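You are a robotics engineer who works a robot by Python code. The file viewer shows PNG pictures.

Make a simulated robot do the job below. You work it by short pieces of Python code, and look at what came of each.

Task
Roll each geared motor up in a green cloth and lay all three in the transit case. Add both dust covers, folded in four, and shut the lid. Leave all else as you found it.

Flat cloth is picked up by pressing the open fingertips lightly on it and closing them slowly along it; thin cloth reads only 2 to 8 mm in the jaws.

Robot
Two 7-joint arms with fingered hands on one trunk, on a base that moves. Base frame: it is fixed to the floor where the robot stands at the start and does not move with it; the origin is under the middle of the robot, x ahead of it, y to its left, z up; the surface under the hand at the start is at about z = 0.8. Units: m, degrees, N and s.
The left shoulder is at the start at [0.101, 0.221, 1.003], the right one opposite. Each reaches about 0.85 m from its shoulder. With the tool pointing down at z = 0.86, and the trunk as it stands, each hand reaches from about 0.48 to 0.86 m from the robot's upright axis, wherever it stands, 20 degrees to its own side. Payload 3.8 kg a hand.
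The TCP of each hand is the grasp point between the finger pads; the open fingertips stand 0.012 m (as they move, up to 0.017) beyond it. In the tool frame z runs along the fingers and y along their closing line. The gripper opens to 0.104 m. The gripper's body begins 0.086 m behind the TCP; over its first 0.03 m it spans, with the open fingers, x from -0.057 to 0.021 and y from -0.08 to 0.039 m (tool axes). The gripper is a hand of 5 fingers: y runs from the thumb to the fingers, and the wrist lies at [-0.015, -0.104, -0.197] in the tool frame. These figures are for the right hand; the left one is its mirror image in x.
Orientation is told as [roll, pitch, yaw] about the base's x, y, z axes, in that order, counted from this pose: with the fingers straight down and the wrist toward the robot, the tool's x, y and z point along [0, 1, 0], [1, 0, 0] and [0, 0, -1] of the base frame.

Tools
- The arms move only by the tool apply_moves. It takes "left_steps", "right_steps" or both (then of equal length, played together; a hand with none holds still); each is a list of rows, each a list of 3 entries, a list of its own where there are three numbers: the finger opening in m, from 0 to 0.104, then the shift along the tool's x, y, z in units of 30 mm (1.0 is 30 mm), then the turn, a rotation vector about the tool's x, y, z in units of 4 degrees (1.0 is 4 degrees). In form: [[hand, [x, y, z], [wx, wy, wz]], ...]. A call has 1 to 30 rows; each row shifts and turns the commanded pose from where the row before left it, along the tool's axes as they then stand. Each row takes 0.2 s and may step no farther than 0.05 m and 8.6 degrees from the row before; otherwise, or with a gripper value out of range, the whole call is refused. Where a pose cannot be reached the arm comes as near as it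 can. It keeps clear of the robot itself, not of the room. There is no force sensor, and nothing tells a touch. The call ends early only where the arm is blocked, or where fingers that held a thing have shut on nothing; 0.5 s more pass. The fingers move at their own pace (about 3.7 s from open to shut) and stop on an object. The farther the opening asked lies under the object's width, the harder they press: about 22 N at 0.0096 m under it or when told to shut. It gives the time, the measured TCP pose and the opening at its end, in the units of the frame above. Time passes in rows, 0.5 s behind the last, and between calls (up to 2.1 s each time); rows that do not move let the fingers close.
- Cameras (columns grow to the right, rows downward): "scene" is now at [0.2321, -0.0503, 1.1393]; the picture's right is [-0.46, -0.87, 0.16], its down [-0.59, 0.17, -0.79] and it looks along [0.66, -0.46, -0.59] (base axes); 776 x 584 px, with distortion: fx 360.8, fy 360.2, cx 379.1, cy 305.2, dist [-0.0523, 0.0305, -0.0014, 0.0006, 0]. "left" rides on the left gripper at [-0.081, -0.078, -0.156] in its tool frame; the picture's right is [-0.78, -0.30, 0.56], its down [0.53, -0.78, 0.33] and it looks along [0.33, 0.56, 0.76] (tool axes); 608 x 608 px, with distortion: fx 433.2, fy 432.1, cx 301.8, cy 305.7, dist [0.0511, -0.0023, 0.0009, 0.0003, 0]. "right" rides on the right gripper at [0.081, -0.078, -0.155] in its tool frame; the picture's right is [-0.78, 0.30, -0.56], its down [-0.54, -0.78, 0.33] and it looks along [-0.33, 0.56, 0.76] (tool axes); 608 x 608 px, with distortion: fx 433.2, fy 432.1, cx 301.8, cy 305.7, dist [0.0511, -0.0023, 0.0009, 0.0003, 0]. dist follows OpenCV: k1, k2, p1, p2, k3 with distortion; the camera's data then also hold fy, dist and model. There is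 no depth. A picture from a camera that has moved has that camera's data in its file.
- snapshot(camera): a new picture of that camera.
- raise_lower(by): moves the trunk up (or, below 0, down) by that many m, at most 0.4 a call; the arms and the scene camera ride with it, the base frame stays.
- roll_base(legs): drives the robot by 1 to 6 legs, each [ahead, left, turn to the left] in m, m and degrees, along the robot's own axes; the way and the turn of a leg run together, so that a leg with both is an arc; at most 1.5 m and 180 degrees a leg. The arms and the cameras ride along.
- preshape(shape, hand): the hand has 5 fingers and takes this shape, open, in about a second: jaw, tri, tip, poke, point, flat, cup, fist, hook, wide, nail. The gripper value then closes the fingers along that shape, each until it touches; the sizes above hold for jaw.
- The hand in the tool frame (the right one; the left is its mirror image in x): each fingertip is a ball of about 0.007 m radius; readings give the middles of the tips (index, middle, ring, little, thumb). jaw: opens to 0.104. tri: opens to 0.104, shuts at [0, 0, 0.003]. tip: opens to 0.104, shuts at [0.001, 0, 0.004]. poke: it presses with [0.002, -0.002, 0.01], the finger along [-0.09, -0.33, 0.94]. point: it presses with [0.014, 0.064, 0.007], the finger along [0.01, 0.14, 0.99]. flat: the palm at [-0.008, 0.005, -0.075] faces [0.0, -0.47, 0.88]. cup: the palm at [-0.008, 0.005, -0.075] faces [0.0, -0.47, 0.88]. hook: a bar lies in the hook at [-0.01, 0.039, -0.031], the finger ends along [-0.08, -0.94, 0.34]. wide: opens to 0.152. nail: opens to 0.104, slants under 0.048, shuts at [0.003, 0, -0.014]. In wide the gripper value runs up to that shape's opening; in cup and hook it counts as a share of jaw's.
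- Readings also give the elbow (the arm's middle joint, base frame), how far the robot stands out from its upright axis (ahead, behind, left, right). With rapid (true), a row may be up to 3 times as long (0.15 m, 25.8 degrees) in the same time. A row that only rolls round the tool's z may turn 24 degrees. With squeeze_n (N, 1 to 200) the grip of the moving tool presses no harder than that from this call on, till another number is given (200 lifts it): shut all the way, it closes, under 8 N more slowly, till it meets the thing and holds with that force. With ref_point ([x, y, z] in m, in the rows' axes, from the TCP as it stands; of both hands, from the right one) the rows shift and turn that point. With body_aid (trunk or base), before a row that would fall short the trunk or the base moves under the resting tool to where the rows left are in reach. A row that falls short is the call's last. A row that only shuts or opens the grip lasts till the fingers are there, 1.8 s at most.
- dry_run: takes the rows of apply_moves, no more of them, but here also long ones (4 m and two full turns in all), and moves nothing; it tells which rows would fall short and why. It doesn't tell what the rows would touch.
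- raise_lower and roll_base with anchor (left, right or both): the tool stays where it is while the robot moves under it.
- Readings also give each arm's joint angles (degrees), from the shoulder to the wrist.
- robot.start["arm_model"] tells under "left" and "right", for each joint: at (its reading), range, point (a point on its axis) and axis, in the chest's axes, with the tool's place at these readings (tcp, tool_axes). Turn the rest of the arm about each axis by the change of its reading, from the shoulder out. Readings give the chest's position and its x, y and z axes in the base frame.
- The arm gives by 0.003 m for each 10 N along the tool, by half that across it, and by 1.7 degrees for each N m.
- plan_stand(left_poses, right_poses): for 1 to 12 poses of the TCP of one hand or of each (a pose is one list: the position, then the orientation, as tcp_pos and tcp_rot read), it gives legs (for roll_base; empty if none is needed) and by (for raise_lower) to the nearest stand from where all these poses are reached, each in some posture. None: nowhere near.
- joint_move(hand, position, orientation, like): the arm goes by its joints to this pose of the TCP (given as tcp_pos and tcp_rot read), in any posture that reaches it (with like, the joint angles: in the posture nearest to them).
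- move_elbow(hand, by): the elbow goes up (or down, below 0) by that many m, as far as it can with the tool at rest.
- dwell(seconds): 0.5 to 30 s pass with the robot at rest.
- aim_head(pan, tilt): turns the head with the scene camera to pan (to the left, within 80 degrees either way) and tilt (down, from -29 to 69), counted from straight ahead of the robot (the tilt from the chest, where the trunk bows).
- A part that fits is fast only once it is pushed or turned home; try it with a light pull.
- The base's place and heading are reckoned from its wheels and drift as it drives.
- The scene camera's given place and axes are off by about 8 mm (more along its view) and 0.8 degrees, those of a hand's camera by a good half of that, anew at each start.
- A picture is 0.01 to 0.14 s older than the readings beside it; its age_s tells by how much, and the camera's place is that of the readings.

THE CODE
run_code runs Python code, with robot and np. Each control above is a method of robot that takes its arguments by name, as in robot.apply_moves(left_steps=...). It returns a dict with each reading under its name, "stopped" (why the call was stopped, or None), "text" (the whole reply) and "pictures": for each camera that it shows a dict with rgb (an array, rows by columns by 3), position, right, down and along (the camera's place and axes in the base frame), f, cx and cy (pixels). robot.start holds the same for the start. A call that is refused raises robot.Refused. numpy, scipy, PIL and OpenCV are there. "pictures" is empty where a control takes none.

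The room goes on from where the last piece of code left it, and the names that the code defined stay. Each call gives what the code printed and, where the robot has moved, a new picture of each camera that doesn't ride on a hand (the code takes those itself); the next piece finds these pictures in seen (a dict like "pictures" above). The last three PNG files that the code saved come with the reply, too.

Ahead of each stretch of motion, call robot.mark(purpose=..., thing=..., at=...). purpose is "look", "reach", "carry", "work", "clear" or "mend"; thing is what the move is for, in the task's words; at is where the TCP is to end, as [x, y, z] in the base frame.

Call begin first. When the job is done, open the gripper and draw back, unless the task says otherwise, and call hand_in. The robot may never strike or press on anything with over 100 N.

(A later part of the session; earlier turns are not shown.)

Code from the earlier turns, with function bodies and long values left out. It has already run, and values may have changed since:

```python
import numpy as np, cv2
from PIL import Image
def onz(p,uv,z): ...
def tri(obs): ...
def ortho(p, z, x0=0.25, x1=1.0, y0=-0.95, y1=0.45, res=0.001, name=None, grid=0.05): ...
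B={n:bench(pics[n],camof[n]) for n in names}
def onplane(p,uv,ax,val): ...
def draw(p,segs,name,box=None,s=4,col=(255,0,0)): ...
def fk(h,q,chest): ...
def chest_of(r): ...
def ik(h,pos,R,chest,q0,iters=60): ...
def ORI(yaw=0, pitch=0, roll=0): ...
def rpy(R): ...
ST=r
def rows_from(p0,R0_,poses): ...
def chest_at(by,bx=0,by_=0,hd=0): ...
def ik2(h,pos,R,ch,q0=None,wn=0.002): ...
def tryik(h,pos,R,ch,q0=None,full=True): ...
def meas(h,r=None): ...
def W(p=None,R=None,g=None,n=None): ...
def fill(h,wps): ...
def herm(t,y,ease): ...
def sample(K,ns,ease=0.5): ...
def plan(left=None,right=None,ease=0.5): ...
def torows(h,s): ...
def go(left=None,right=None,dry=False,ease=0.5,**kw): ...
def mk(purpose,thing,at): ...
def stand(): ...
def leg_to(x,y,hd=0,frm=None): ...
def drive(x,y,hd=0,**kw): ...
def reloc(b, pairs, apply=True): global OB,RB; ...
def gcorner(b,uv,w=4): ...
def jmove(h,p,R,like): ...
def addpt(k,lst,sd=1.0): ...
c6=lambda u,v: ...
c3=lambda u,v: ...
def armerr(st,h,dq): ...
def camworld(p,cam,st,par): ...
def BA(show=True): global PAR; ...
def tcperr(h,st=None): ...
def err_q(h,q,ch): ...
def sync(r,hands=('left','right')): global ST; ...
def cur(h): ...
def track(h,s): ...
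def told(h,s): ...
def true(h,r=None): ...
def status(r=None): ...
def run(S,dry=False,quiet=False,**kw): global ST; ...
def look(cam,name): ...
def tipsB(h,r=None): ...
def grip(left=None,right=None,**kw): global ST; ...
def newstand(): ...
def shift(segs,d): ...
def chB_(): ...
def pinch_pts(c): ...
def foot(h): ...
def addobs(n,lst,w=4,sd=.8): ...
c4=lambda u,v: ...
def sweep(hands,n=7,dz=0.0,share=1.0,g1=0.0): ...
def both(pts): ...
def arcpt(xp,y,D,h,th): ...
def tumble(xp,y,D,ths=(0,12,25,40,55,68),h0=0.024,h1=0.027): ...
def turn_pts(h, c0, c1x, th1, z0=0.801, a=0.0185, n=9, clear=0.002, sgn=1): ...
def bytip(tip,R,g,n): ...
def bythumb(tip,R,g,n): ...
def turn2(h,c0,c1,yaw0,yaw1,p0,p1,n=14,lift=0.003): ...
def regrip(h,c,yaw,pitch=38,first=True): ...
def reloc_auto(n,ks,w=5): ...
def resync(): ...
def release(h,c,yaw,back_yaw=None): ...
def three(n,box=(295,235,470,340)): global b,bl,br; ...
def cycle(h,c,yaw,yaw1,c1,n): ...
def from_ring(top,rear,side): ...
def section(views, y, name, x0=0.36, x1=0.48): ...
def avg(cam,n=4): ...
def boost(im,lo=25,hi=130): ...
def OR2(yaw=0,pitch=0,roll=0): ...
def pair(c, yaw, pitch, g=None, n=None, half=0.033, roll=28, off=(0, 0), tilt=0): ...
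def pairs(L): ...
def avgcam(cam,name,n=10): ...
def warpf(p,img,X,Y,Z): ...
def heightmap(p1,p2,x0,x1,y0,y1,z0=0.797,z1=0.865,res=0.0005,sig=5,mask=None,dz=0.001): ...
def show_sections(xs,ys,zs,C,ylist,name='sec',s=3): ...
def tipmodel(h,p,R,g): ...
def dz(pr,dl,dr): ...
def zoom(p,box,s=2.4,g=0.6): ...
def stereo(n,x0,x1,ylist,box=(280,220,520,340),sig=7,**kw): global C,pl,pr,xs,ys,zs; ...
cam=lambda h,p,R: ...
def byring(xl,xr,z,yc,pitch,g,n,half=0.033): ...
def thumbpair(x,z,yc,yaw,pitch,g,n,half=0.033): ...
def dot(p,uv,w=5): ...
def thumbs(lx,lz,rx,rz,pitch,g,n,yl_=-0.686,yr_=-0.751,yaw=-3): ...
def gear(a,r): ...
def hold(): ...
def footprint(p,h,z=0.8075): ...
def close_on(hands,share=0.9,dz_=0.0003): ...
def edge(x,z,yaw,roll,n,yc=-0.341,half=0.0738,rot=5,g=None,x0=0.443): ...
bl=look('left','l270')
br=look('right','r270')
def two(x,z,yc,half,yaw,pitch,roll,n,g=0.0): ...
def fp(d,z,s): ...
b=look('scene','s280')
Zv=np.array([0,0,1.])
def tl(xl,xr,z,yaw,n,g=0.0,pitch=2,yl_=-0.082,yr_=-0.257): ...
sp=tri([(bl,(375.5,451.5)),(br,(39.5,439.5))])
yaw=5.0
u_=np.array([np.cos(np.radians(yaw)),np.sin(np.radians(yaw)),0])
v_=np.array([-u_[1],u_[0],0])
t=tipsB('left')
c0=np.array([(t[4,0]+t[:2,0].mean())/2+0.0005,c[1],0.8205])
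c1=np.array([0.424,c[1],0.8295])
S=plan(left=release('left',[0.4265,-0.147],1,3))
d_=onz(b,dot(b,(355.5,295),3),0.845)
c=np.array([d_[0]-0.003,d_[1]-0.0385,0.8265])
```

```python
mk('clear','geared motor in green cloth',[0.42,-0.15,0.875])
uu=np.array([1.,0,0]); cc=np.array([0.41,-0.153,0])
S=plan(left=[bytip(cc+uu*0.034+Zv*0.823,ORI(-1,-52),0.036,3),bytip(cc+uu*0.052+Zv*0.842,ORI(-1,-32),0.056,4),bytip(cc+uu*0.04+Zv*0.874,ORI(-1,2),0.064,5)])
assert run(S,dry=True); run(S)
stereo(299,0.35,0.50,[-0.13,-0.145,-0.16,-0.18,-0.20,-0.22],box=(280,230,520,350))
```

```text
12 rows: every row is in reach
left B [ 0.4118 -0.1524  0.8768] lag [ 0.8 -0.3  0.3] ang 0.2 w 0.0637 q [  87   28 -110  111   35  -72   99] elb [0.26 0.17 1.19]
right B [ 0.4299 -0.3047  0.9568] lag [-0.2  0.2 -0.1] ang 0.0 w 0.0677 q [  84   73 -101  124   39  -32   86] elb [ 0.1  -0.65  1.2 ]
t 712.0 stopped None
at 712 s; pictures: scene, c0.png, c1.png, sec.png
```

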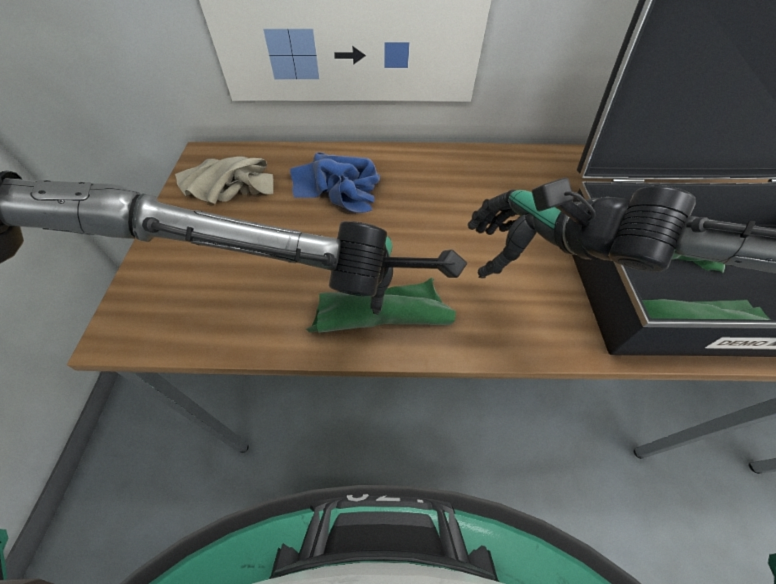

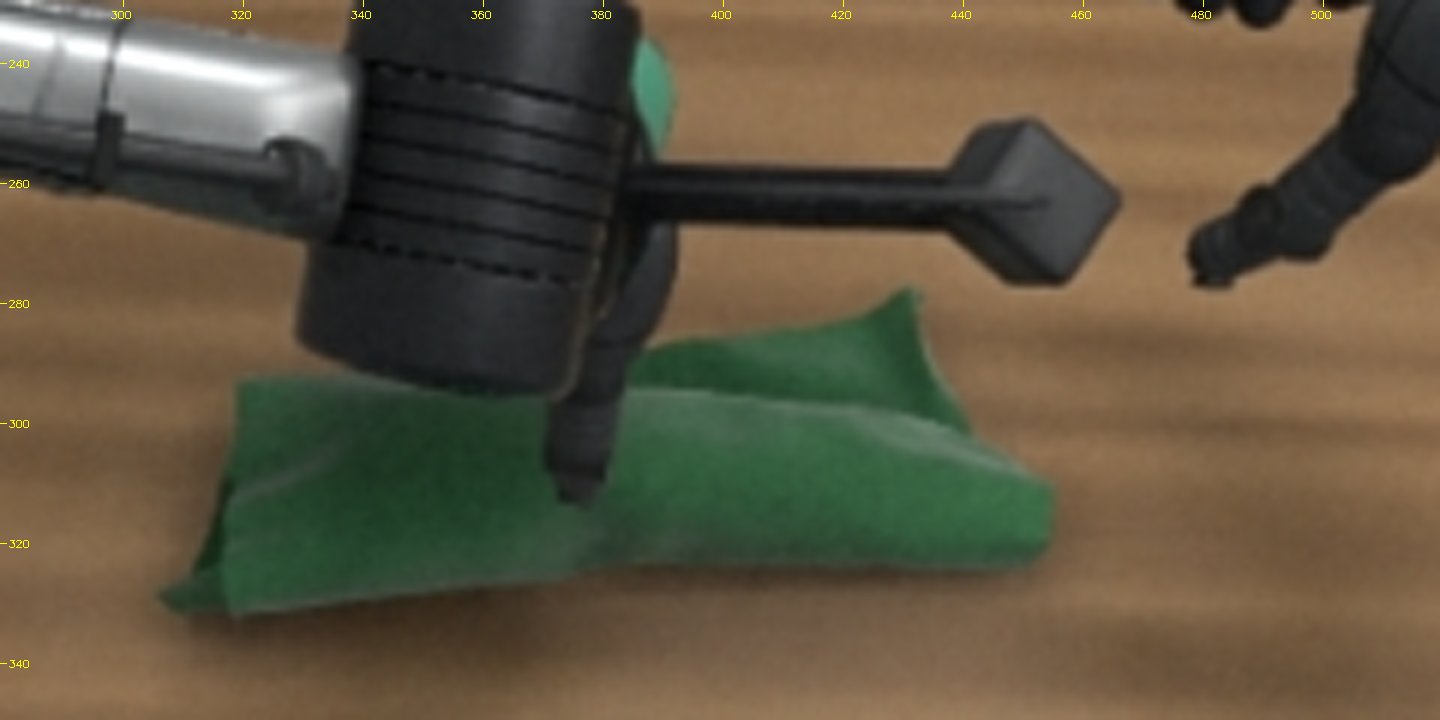

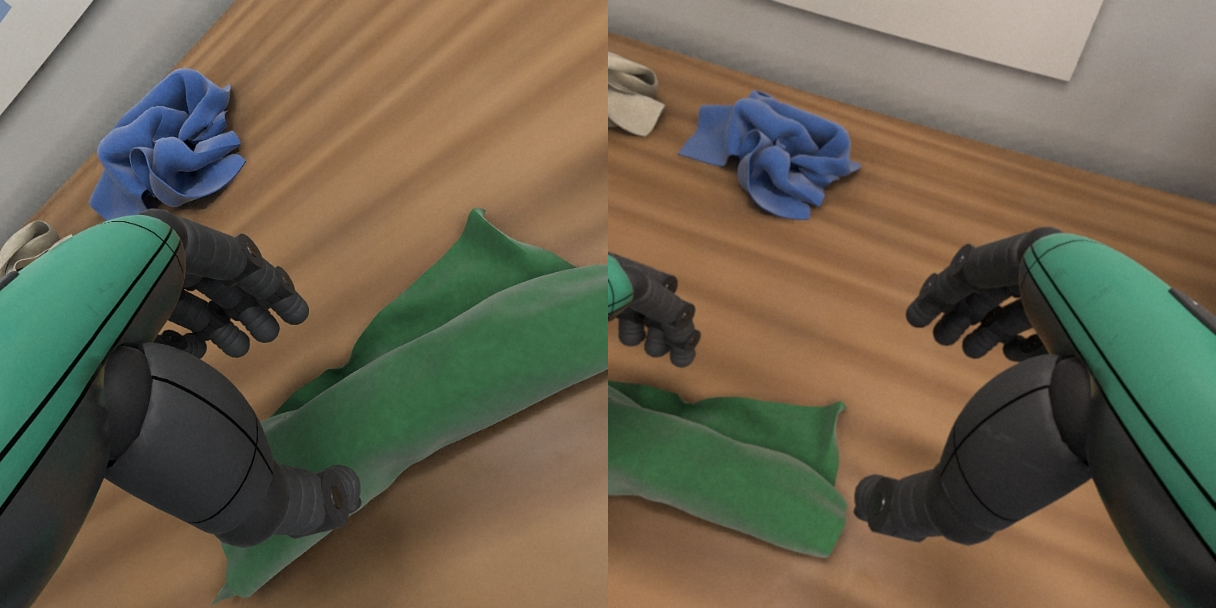

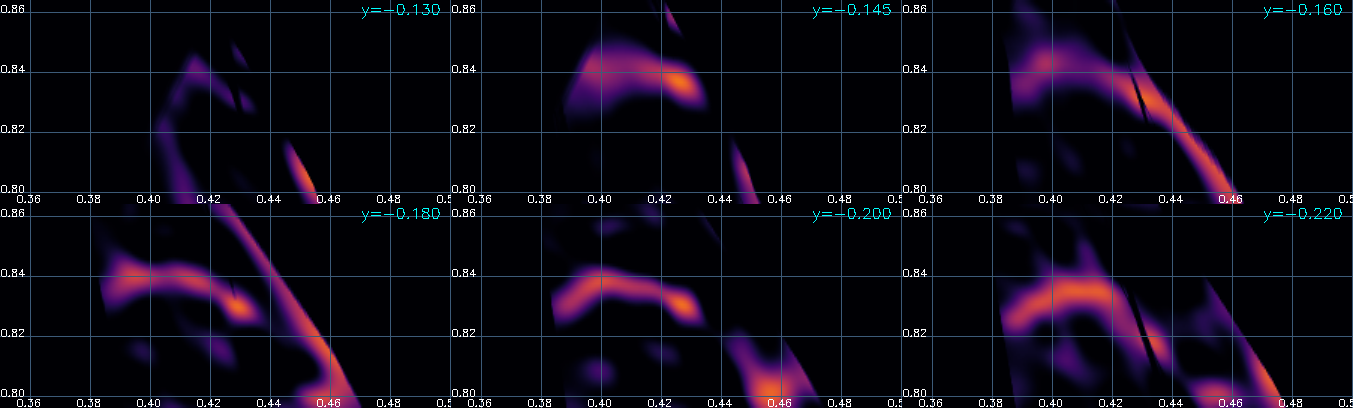

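```python
status()
pl=avgcam('left','l300a',8); pr=avgcam('right','r300a',8); ps=avgcam('scene','s300a',8)
ims=[ortho(p,0.802,0.34,0.52,-0.32,-0.01,0.0005,grid=0.02) for p in (ps,pl,pr)]
ims2=[ortho(p,0.83,0.34,0.52,-0.32,-0.01,0.0005,grid=0.02) for p in (ps,pl,pr)]
Image.fromarray(np.vstack([np.hstack(ims),np.hstack(ims2)])).save('o1.png')
section([ps,pl,pr],-0.15,'c0'); section([ps,pl,pr],-0.21,'c1')
```

```text
left B [ 0.4118 -0.1524  0.8768] lag [ 0.8 -0.3  0.3] ang 0.2 w 0.0637 q [  87   28 -110  111   35  -72   99] elb [0.26 0.17 1.19]
right B [ 0.4299 -0.3047  0.9568] lag [-0.2  0.2 -0.1] ang 0.0 w 0.0677 q [  84   73 -101  124   39  -32   86] elb [ 0.1  -0.65  1.2 ]
t 712.0 stopped None
at 712 s; pictures: o1.png, c0.png, c1.png
```

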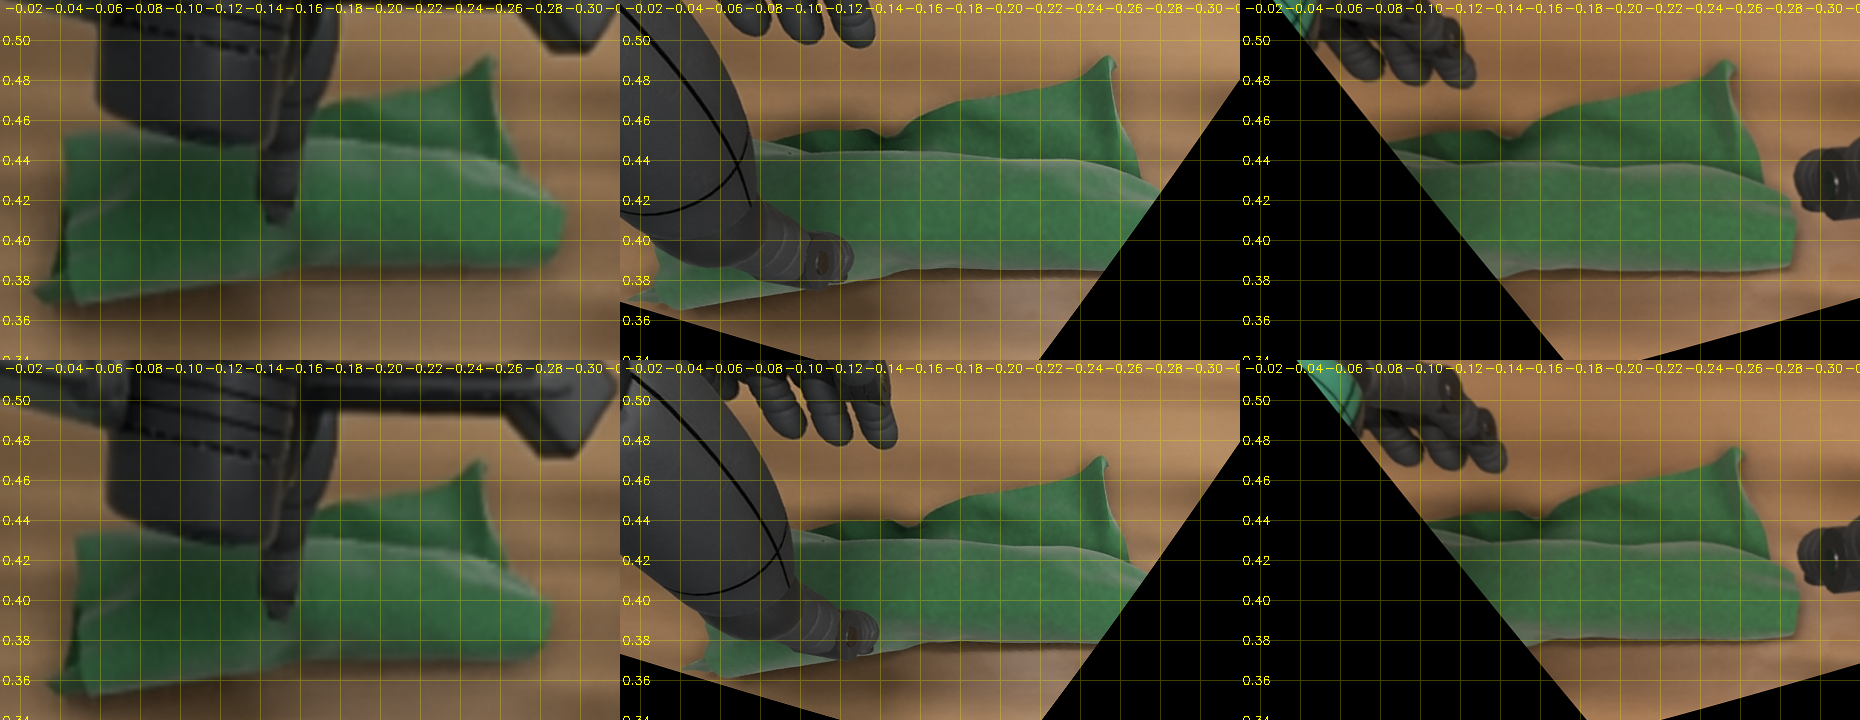

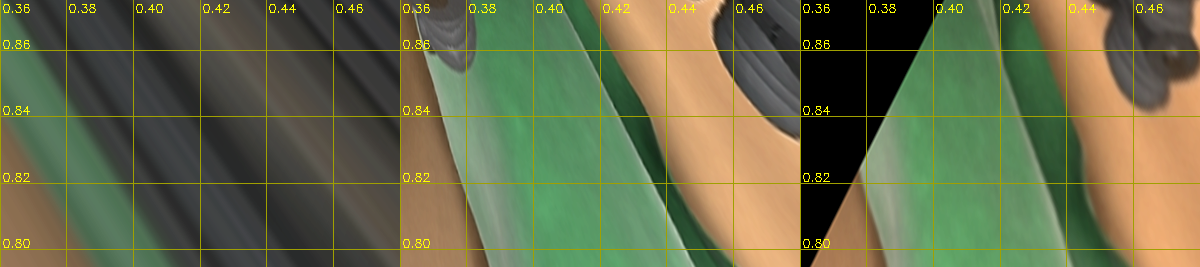

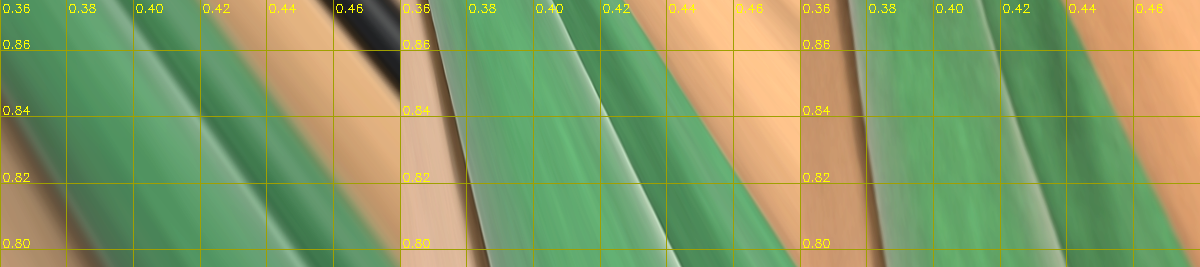

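```python
yaw=-1.0; c=np.array([0.4035,-0.152,0.8215])
mk('reach','geared motor in green cloth',[c[0],c[1],0.8275])
S=plan(left=[W([c[0]+0.003,c[1],0.858],ORI(yaw,8),0.07,3),W([c[0]+0.002,c[1],0.8268],ORI(yaw,10),0.066,5)])
assert run(S,dry=True); run(S,quiet=True); grip(left=0.02); t=tipsB('left'); print(t.round(4))
three(301,(280,230,520,350))
```

```text
8 rows: every row is in reach
left B [ 0.4064 -0.1528  0.8265] lag [ 0.7 -1.3 -0.2] ang 0.4 w 0.0254 q [  81   25 -116  109   18  -74  109] elb [0.25 0.16 1.15]
right B [ 0.4303 -0.3048  0.9567] lag [ 0.2  0.1 -0.2] ang 0.1 w 0.0677 q [  84   73 -101  124   39  -32   86] elb [ 0.1  -0.65  1.2 ]
t 716.2 stopped None
[[ 0.4282 -0.1588  0.8251]
 [ 0.4263 -0.1422  0.8255]
 [ 0.4247 -0.1263  0.8298]
 [ 0.4186 -0.1095  0.8409]
 [ 0.3764 -0.1543  0.817 ]]
at 716 s; pictures: scene, s301.png, c0.png, c1.png
```

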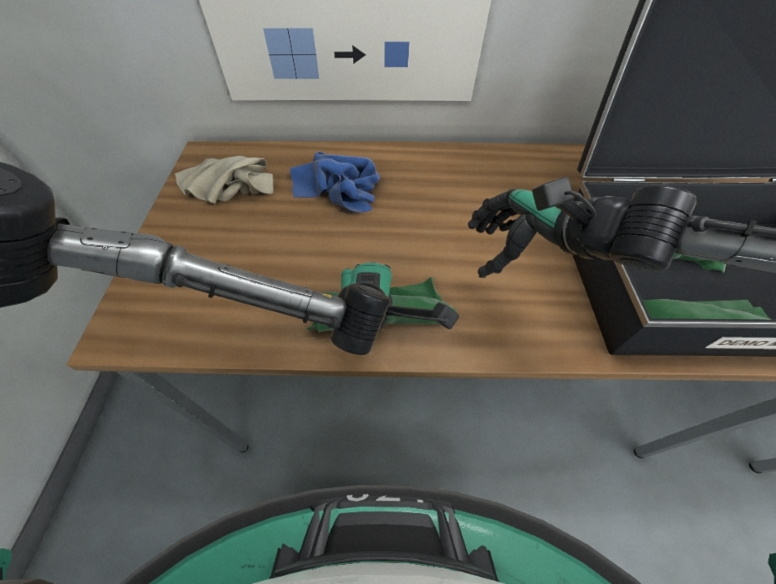

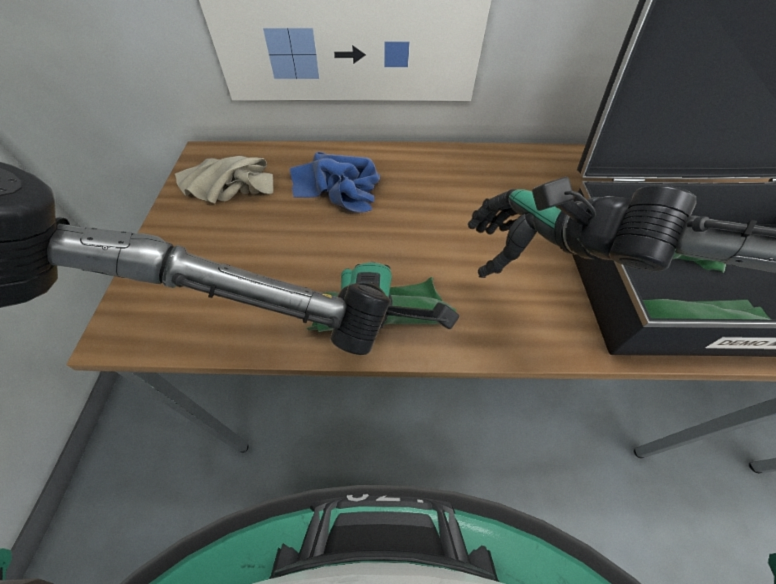

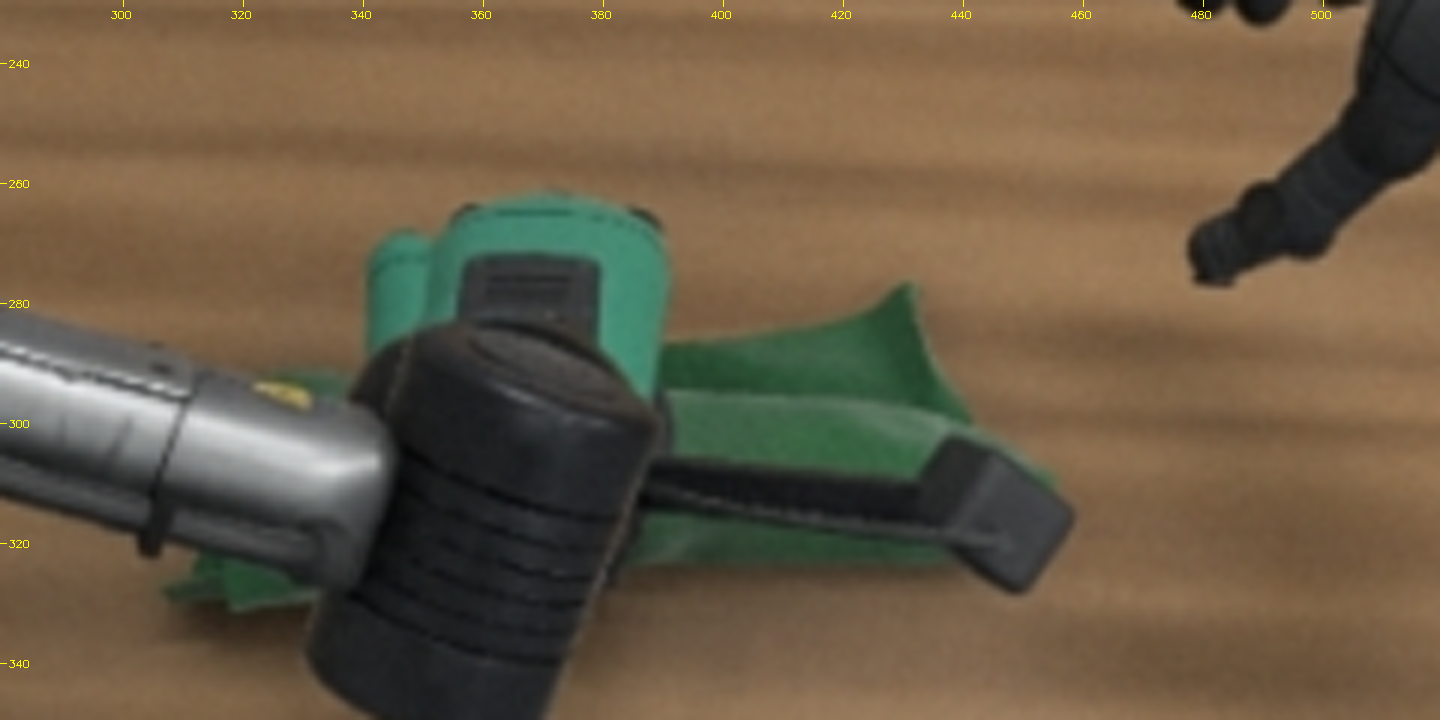

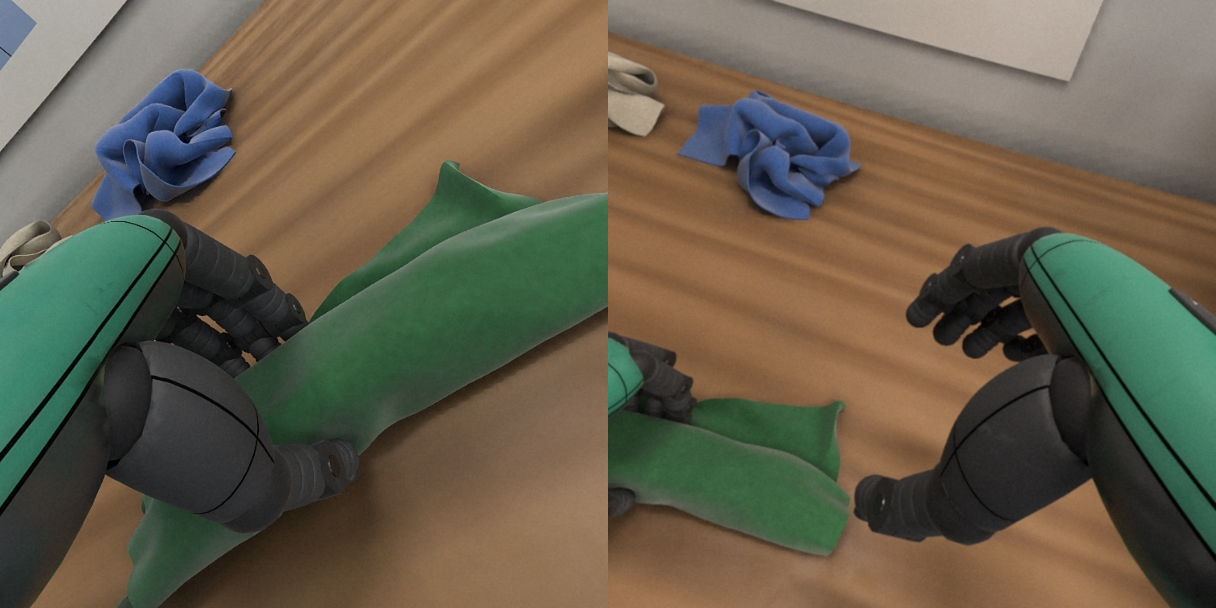

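```python
c0=np.array([0.402,-0.1525,0.821]); c1=np.array([0.418,-0.1525,0.8312])
mk('work','geared motor in green cloth',c1+[0.008,0,0.003])
S=plan(left=turn2('left',c0,c1,-1,-1,10,-61,n=11),ease=1); assert run(S,dry=True); run(S); print(tipsB('left').round(4)); three(302,(280,220,520,340))
```

```text
11 rows: every row is in reach
left B [ 0.4263 -0.154   0.8331] lag [ 1.6 -2.3  3.5] ang 1.8 w 0.0257 q [  75  -12 -101   13  102  -91   24] elb [ 0.25 -0.03  1.13]
right B [ 0.4301 -0.3053  0.9564] lag [-0.  -0.4 -0.5] ang 0.0 w 0.0677 q [  84   73 -101  124   39  -32   86] elb [ 0.1  -0.65  1.2 ]
t 719.0 stopped None
[[ 0.4328 -0.1597  0.8122]
 [ 0.4316 -0.142   0.8134]
 [ 0.4348 -0.1263  0.8186]
 [ 0.4448 -0.1117  0.8278]
 [ 0.4071 -0.1569  0.8567]]
at 719 s; pictures: scene, s302.png, c0.png, c1.png
```

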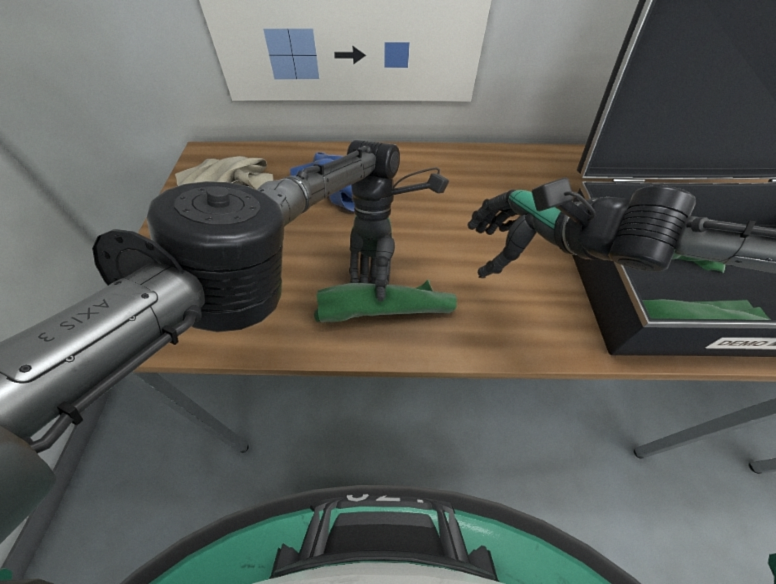

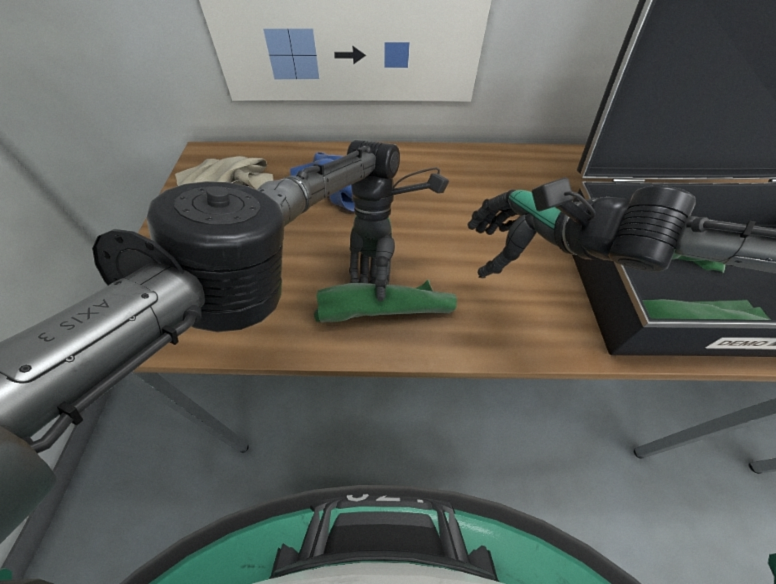

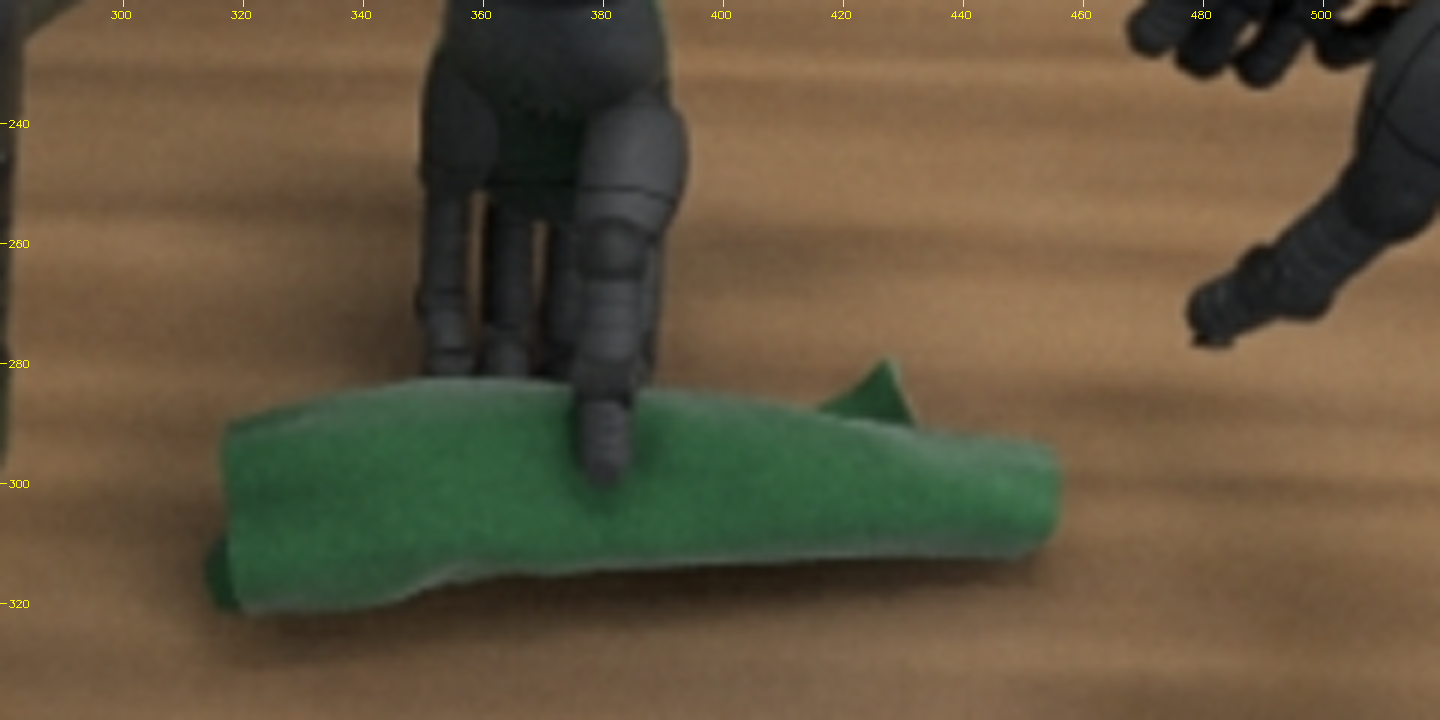

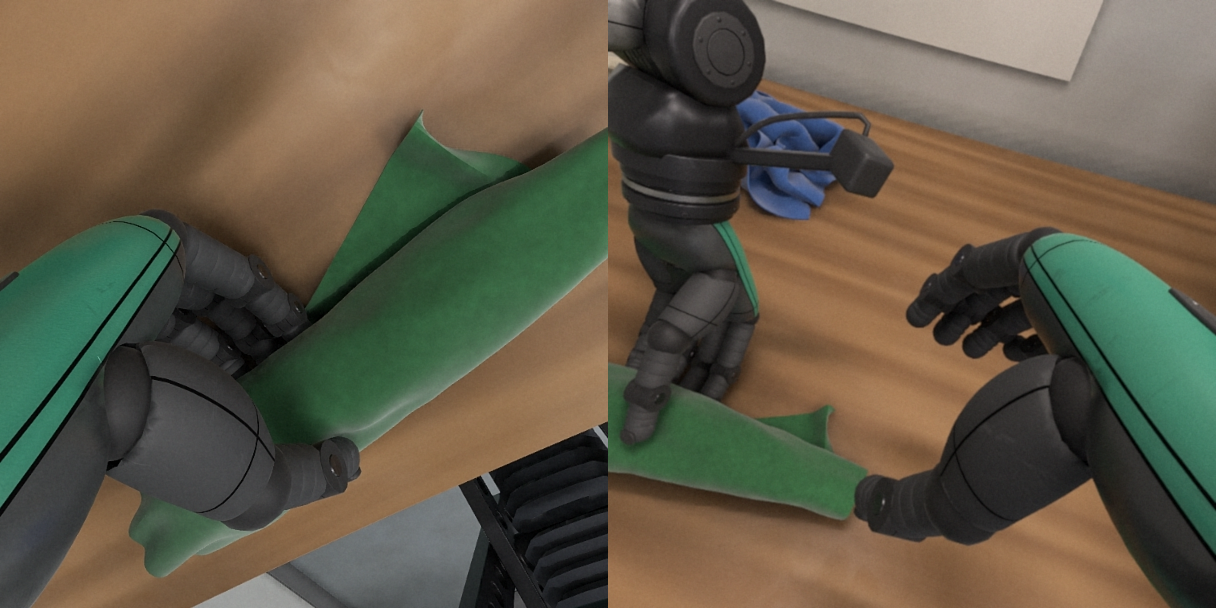

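```python
mk('work','geared motor in green cloth',[0.455,-0.153,0.835])
yy=-0.1545
Lw=[bythumb([0.411,yy,0.8545],ORI(-1,-56),0.034,2),bythumb([0.417,yy,0.853],ORI(-1,-43),0.046,3),bythumb([0.426,yy,0.8505],ORI(-1,-31),0.056,3),bythumb([0.429,yy,0.866],ORI(-1,-15),0.064,3)]
yc=-0.163; cH=np.array([0.434,yc,0.885]); A1=pair(cH,-1,12.5,0.068,6)
Lw+=[A1[0]]
Rw=[W(cur('right')[0],None,0.07,2),W(cur('right')[0],None,0.07,3),W(cur('right')[0]+[0,0.002,0],None,0.07,3),W([0.432,-0.285,0.945],OR2(0,8,28),0.07,3),A1[1]]
S=plan(left=Lw,right=Rw)
print(np.round([tipmodel('left',*s)[:,2].min() for s in S['left']],4))
print('cam gap',np.round([np.linalg.norm(cam('left',*a[:2])-cam('right',*c_[:2])) for a,c_ in zip(S['left'],S['right'])],3))
print(run(S,dry=True))
```

```text
[0.8136 0.8137 0.8126 0.8115 0.811  0.8114 0.8122 0.8133 0.8205 0.8331
 0.8447 0.8524 0.8599 0.8669 0.8723 0.8739 0.8734]
cam gap [0.241 0.233 0.224 0.216 0.209 0.202 0.196 0.19  0.177 0.157 0.138 0.12
 0.101 0.083 0.07  0.065 0.068]
17 rows: every row is in reach
True
at 719 s; pictures: scene
```

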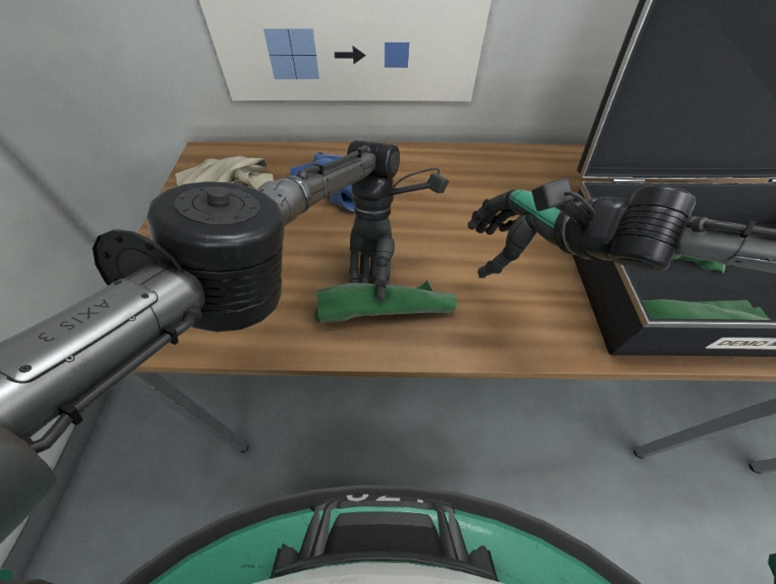

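```python
run(S)
stereo(303,0.37,0.50,[-0.11,-0.13,-0.15,-0.17,-0.19,-0.21],box=(280,220,520,340))
```

```text
left B [ 0.433  -0.1309  0.8866] lag [-1.6 -0.8  1.7] ang 1.5 w 0.066 q [  72   50 -102  116    2  -43  115] elb [0.18 0.26 1.14]
right B [ 0.4331 -0.1955  0.8847] lag [-0.3  0.3 -0.1] ang 0.2 w 0.067 q [ 66  51 -97 116   2 -44 112] elb [ 0.17 -0.59  1.13]
t 723.7 stopped None
at 724 s; pictures: scene, c0.png, c1.png, sec.png
```

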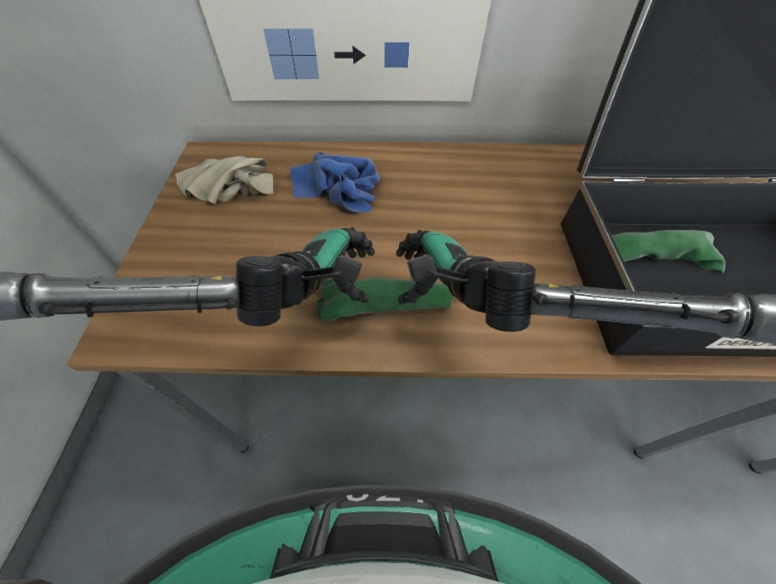

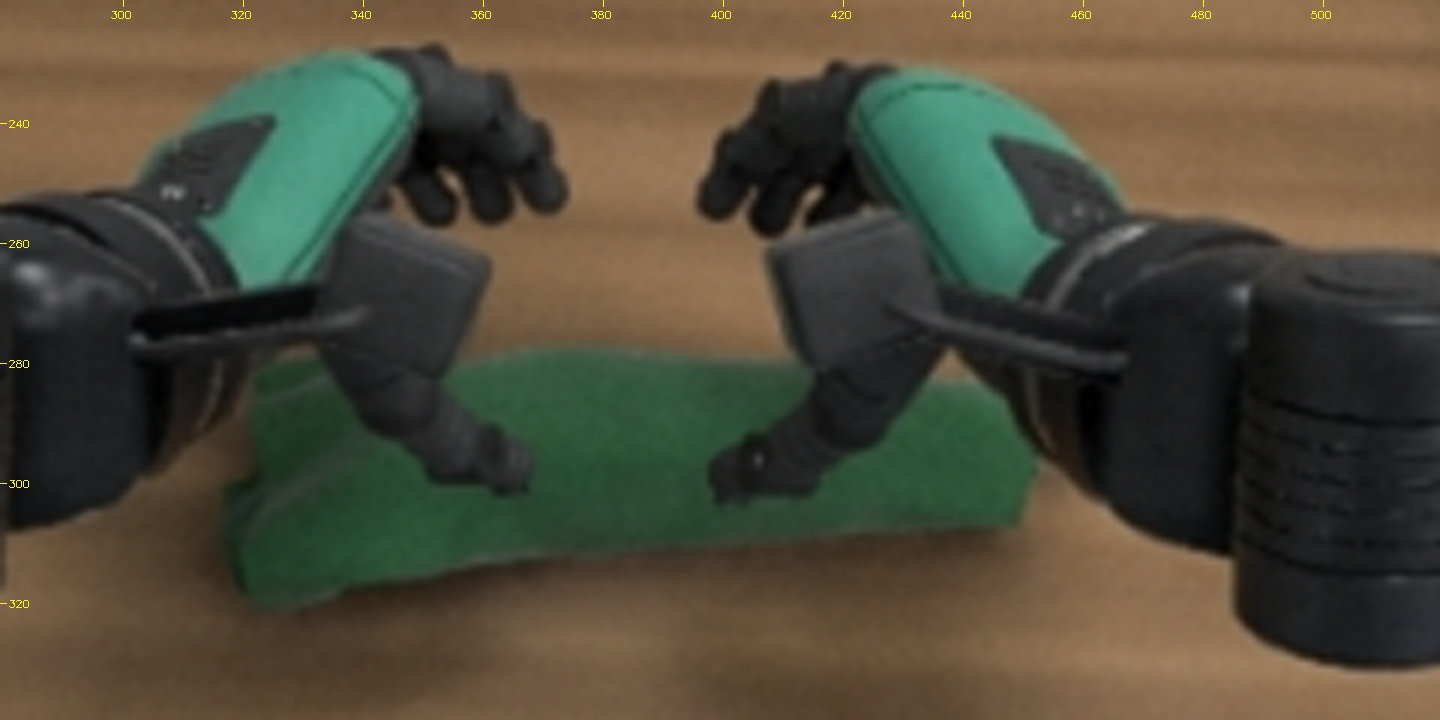

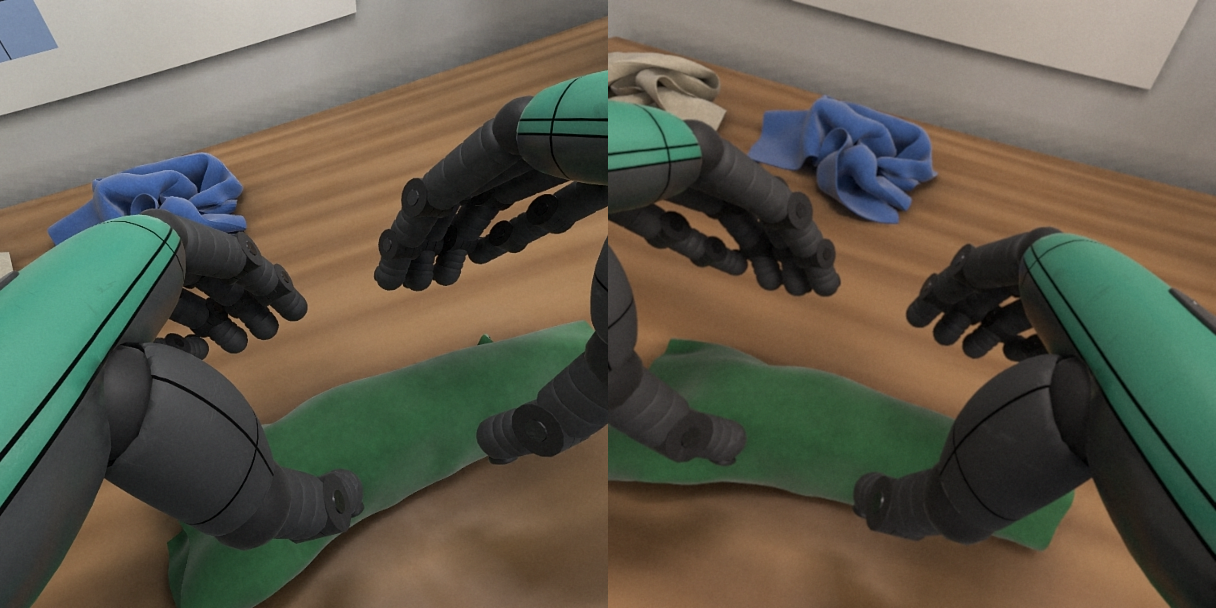

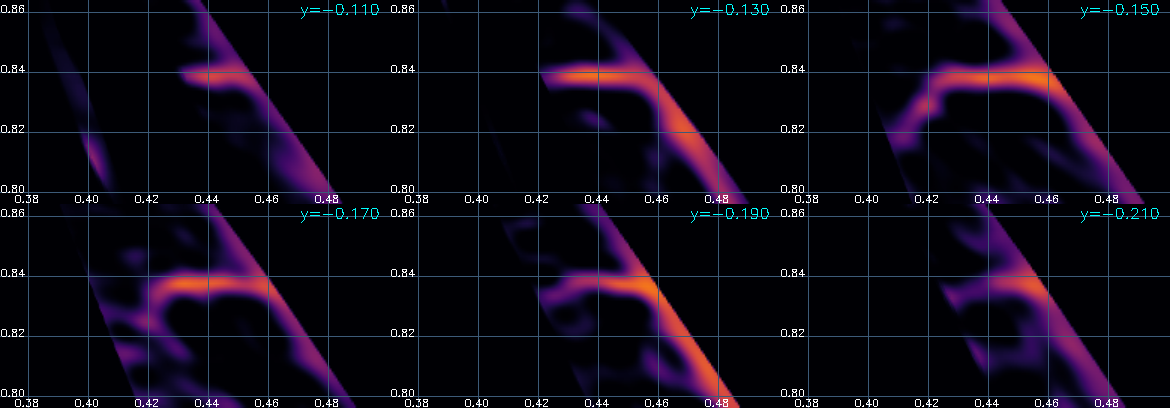

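```python
Image.fromarray(np.hstack([zoom(B['l254'],(0,0,608,608),1.5,0.7),zoom(B['r254'],(0,0,608,608),1.5,0.7)])).save('c1.png')
Image.fromarray(np.hstack([zoom(B['l251a'],(0,0,608,608),1.5,0.7),zoom(B['r251a'],(0,0,608,608),1.5,0.7)])).save('c0.png')
ims=[ortho(B[k],0.825,0.32,0.66,-0.92,-0.54,0.0006,grid=0.05) for k in ('l254','r254','s254')]
Image.fromarray(np.clip(np.hstack(ims)*1.5,0,255).astype(np.uint8)).save('o1.png')
```

```text
at 724 s; pictures: c1.png, c0.png, o1.png
```

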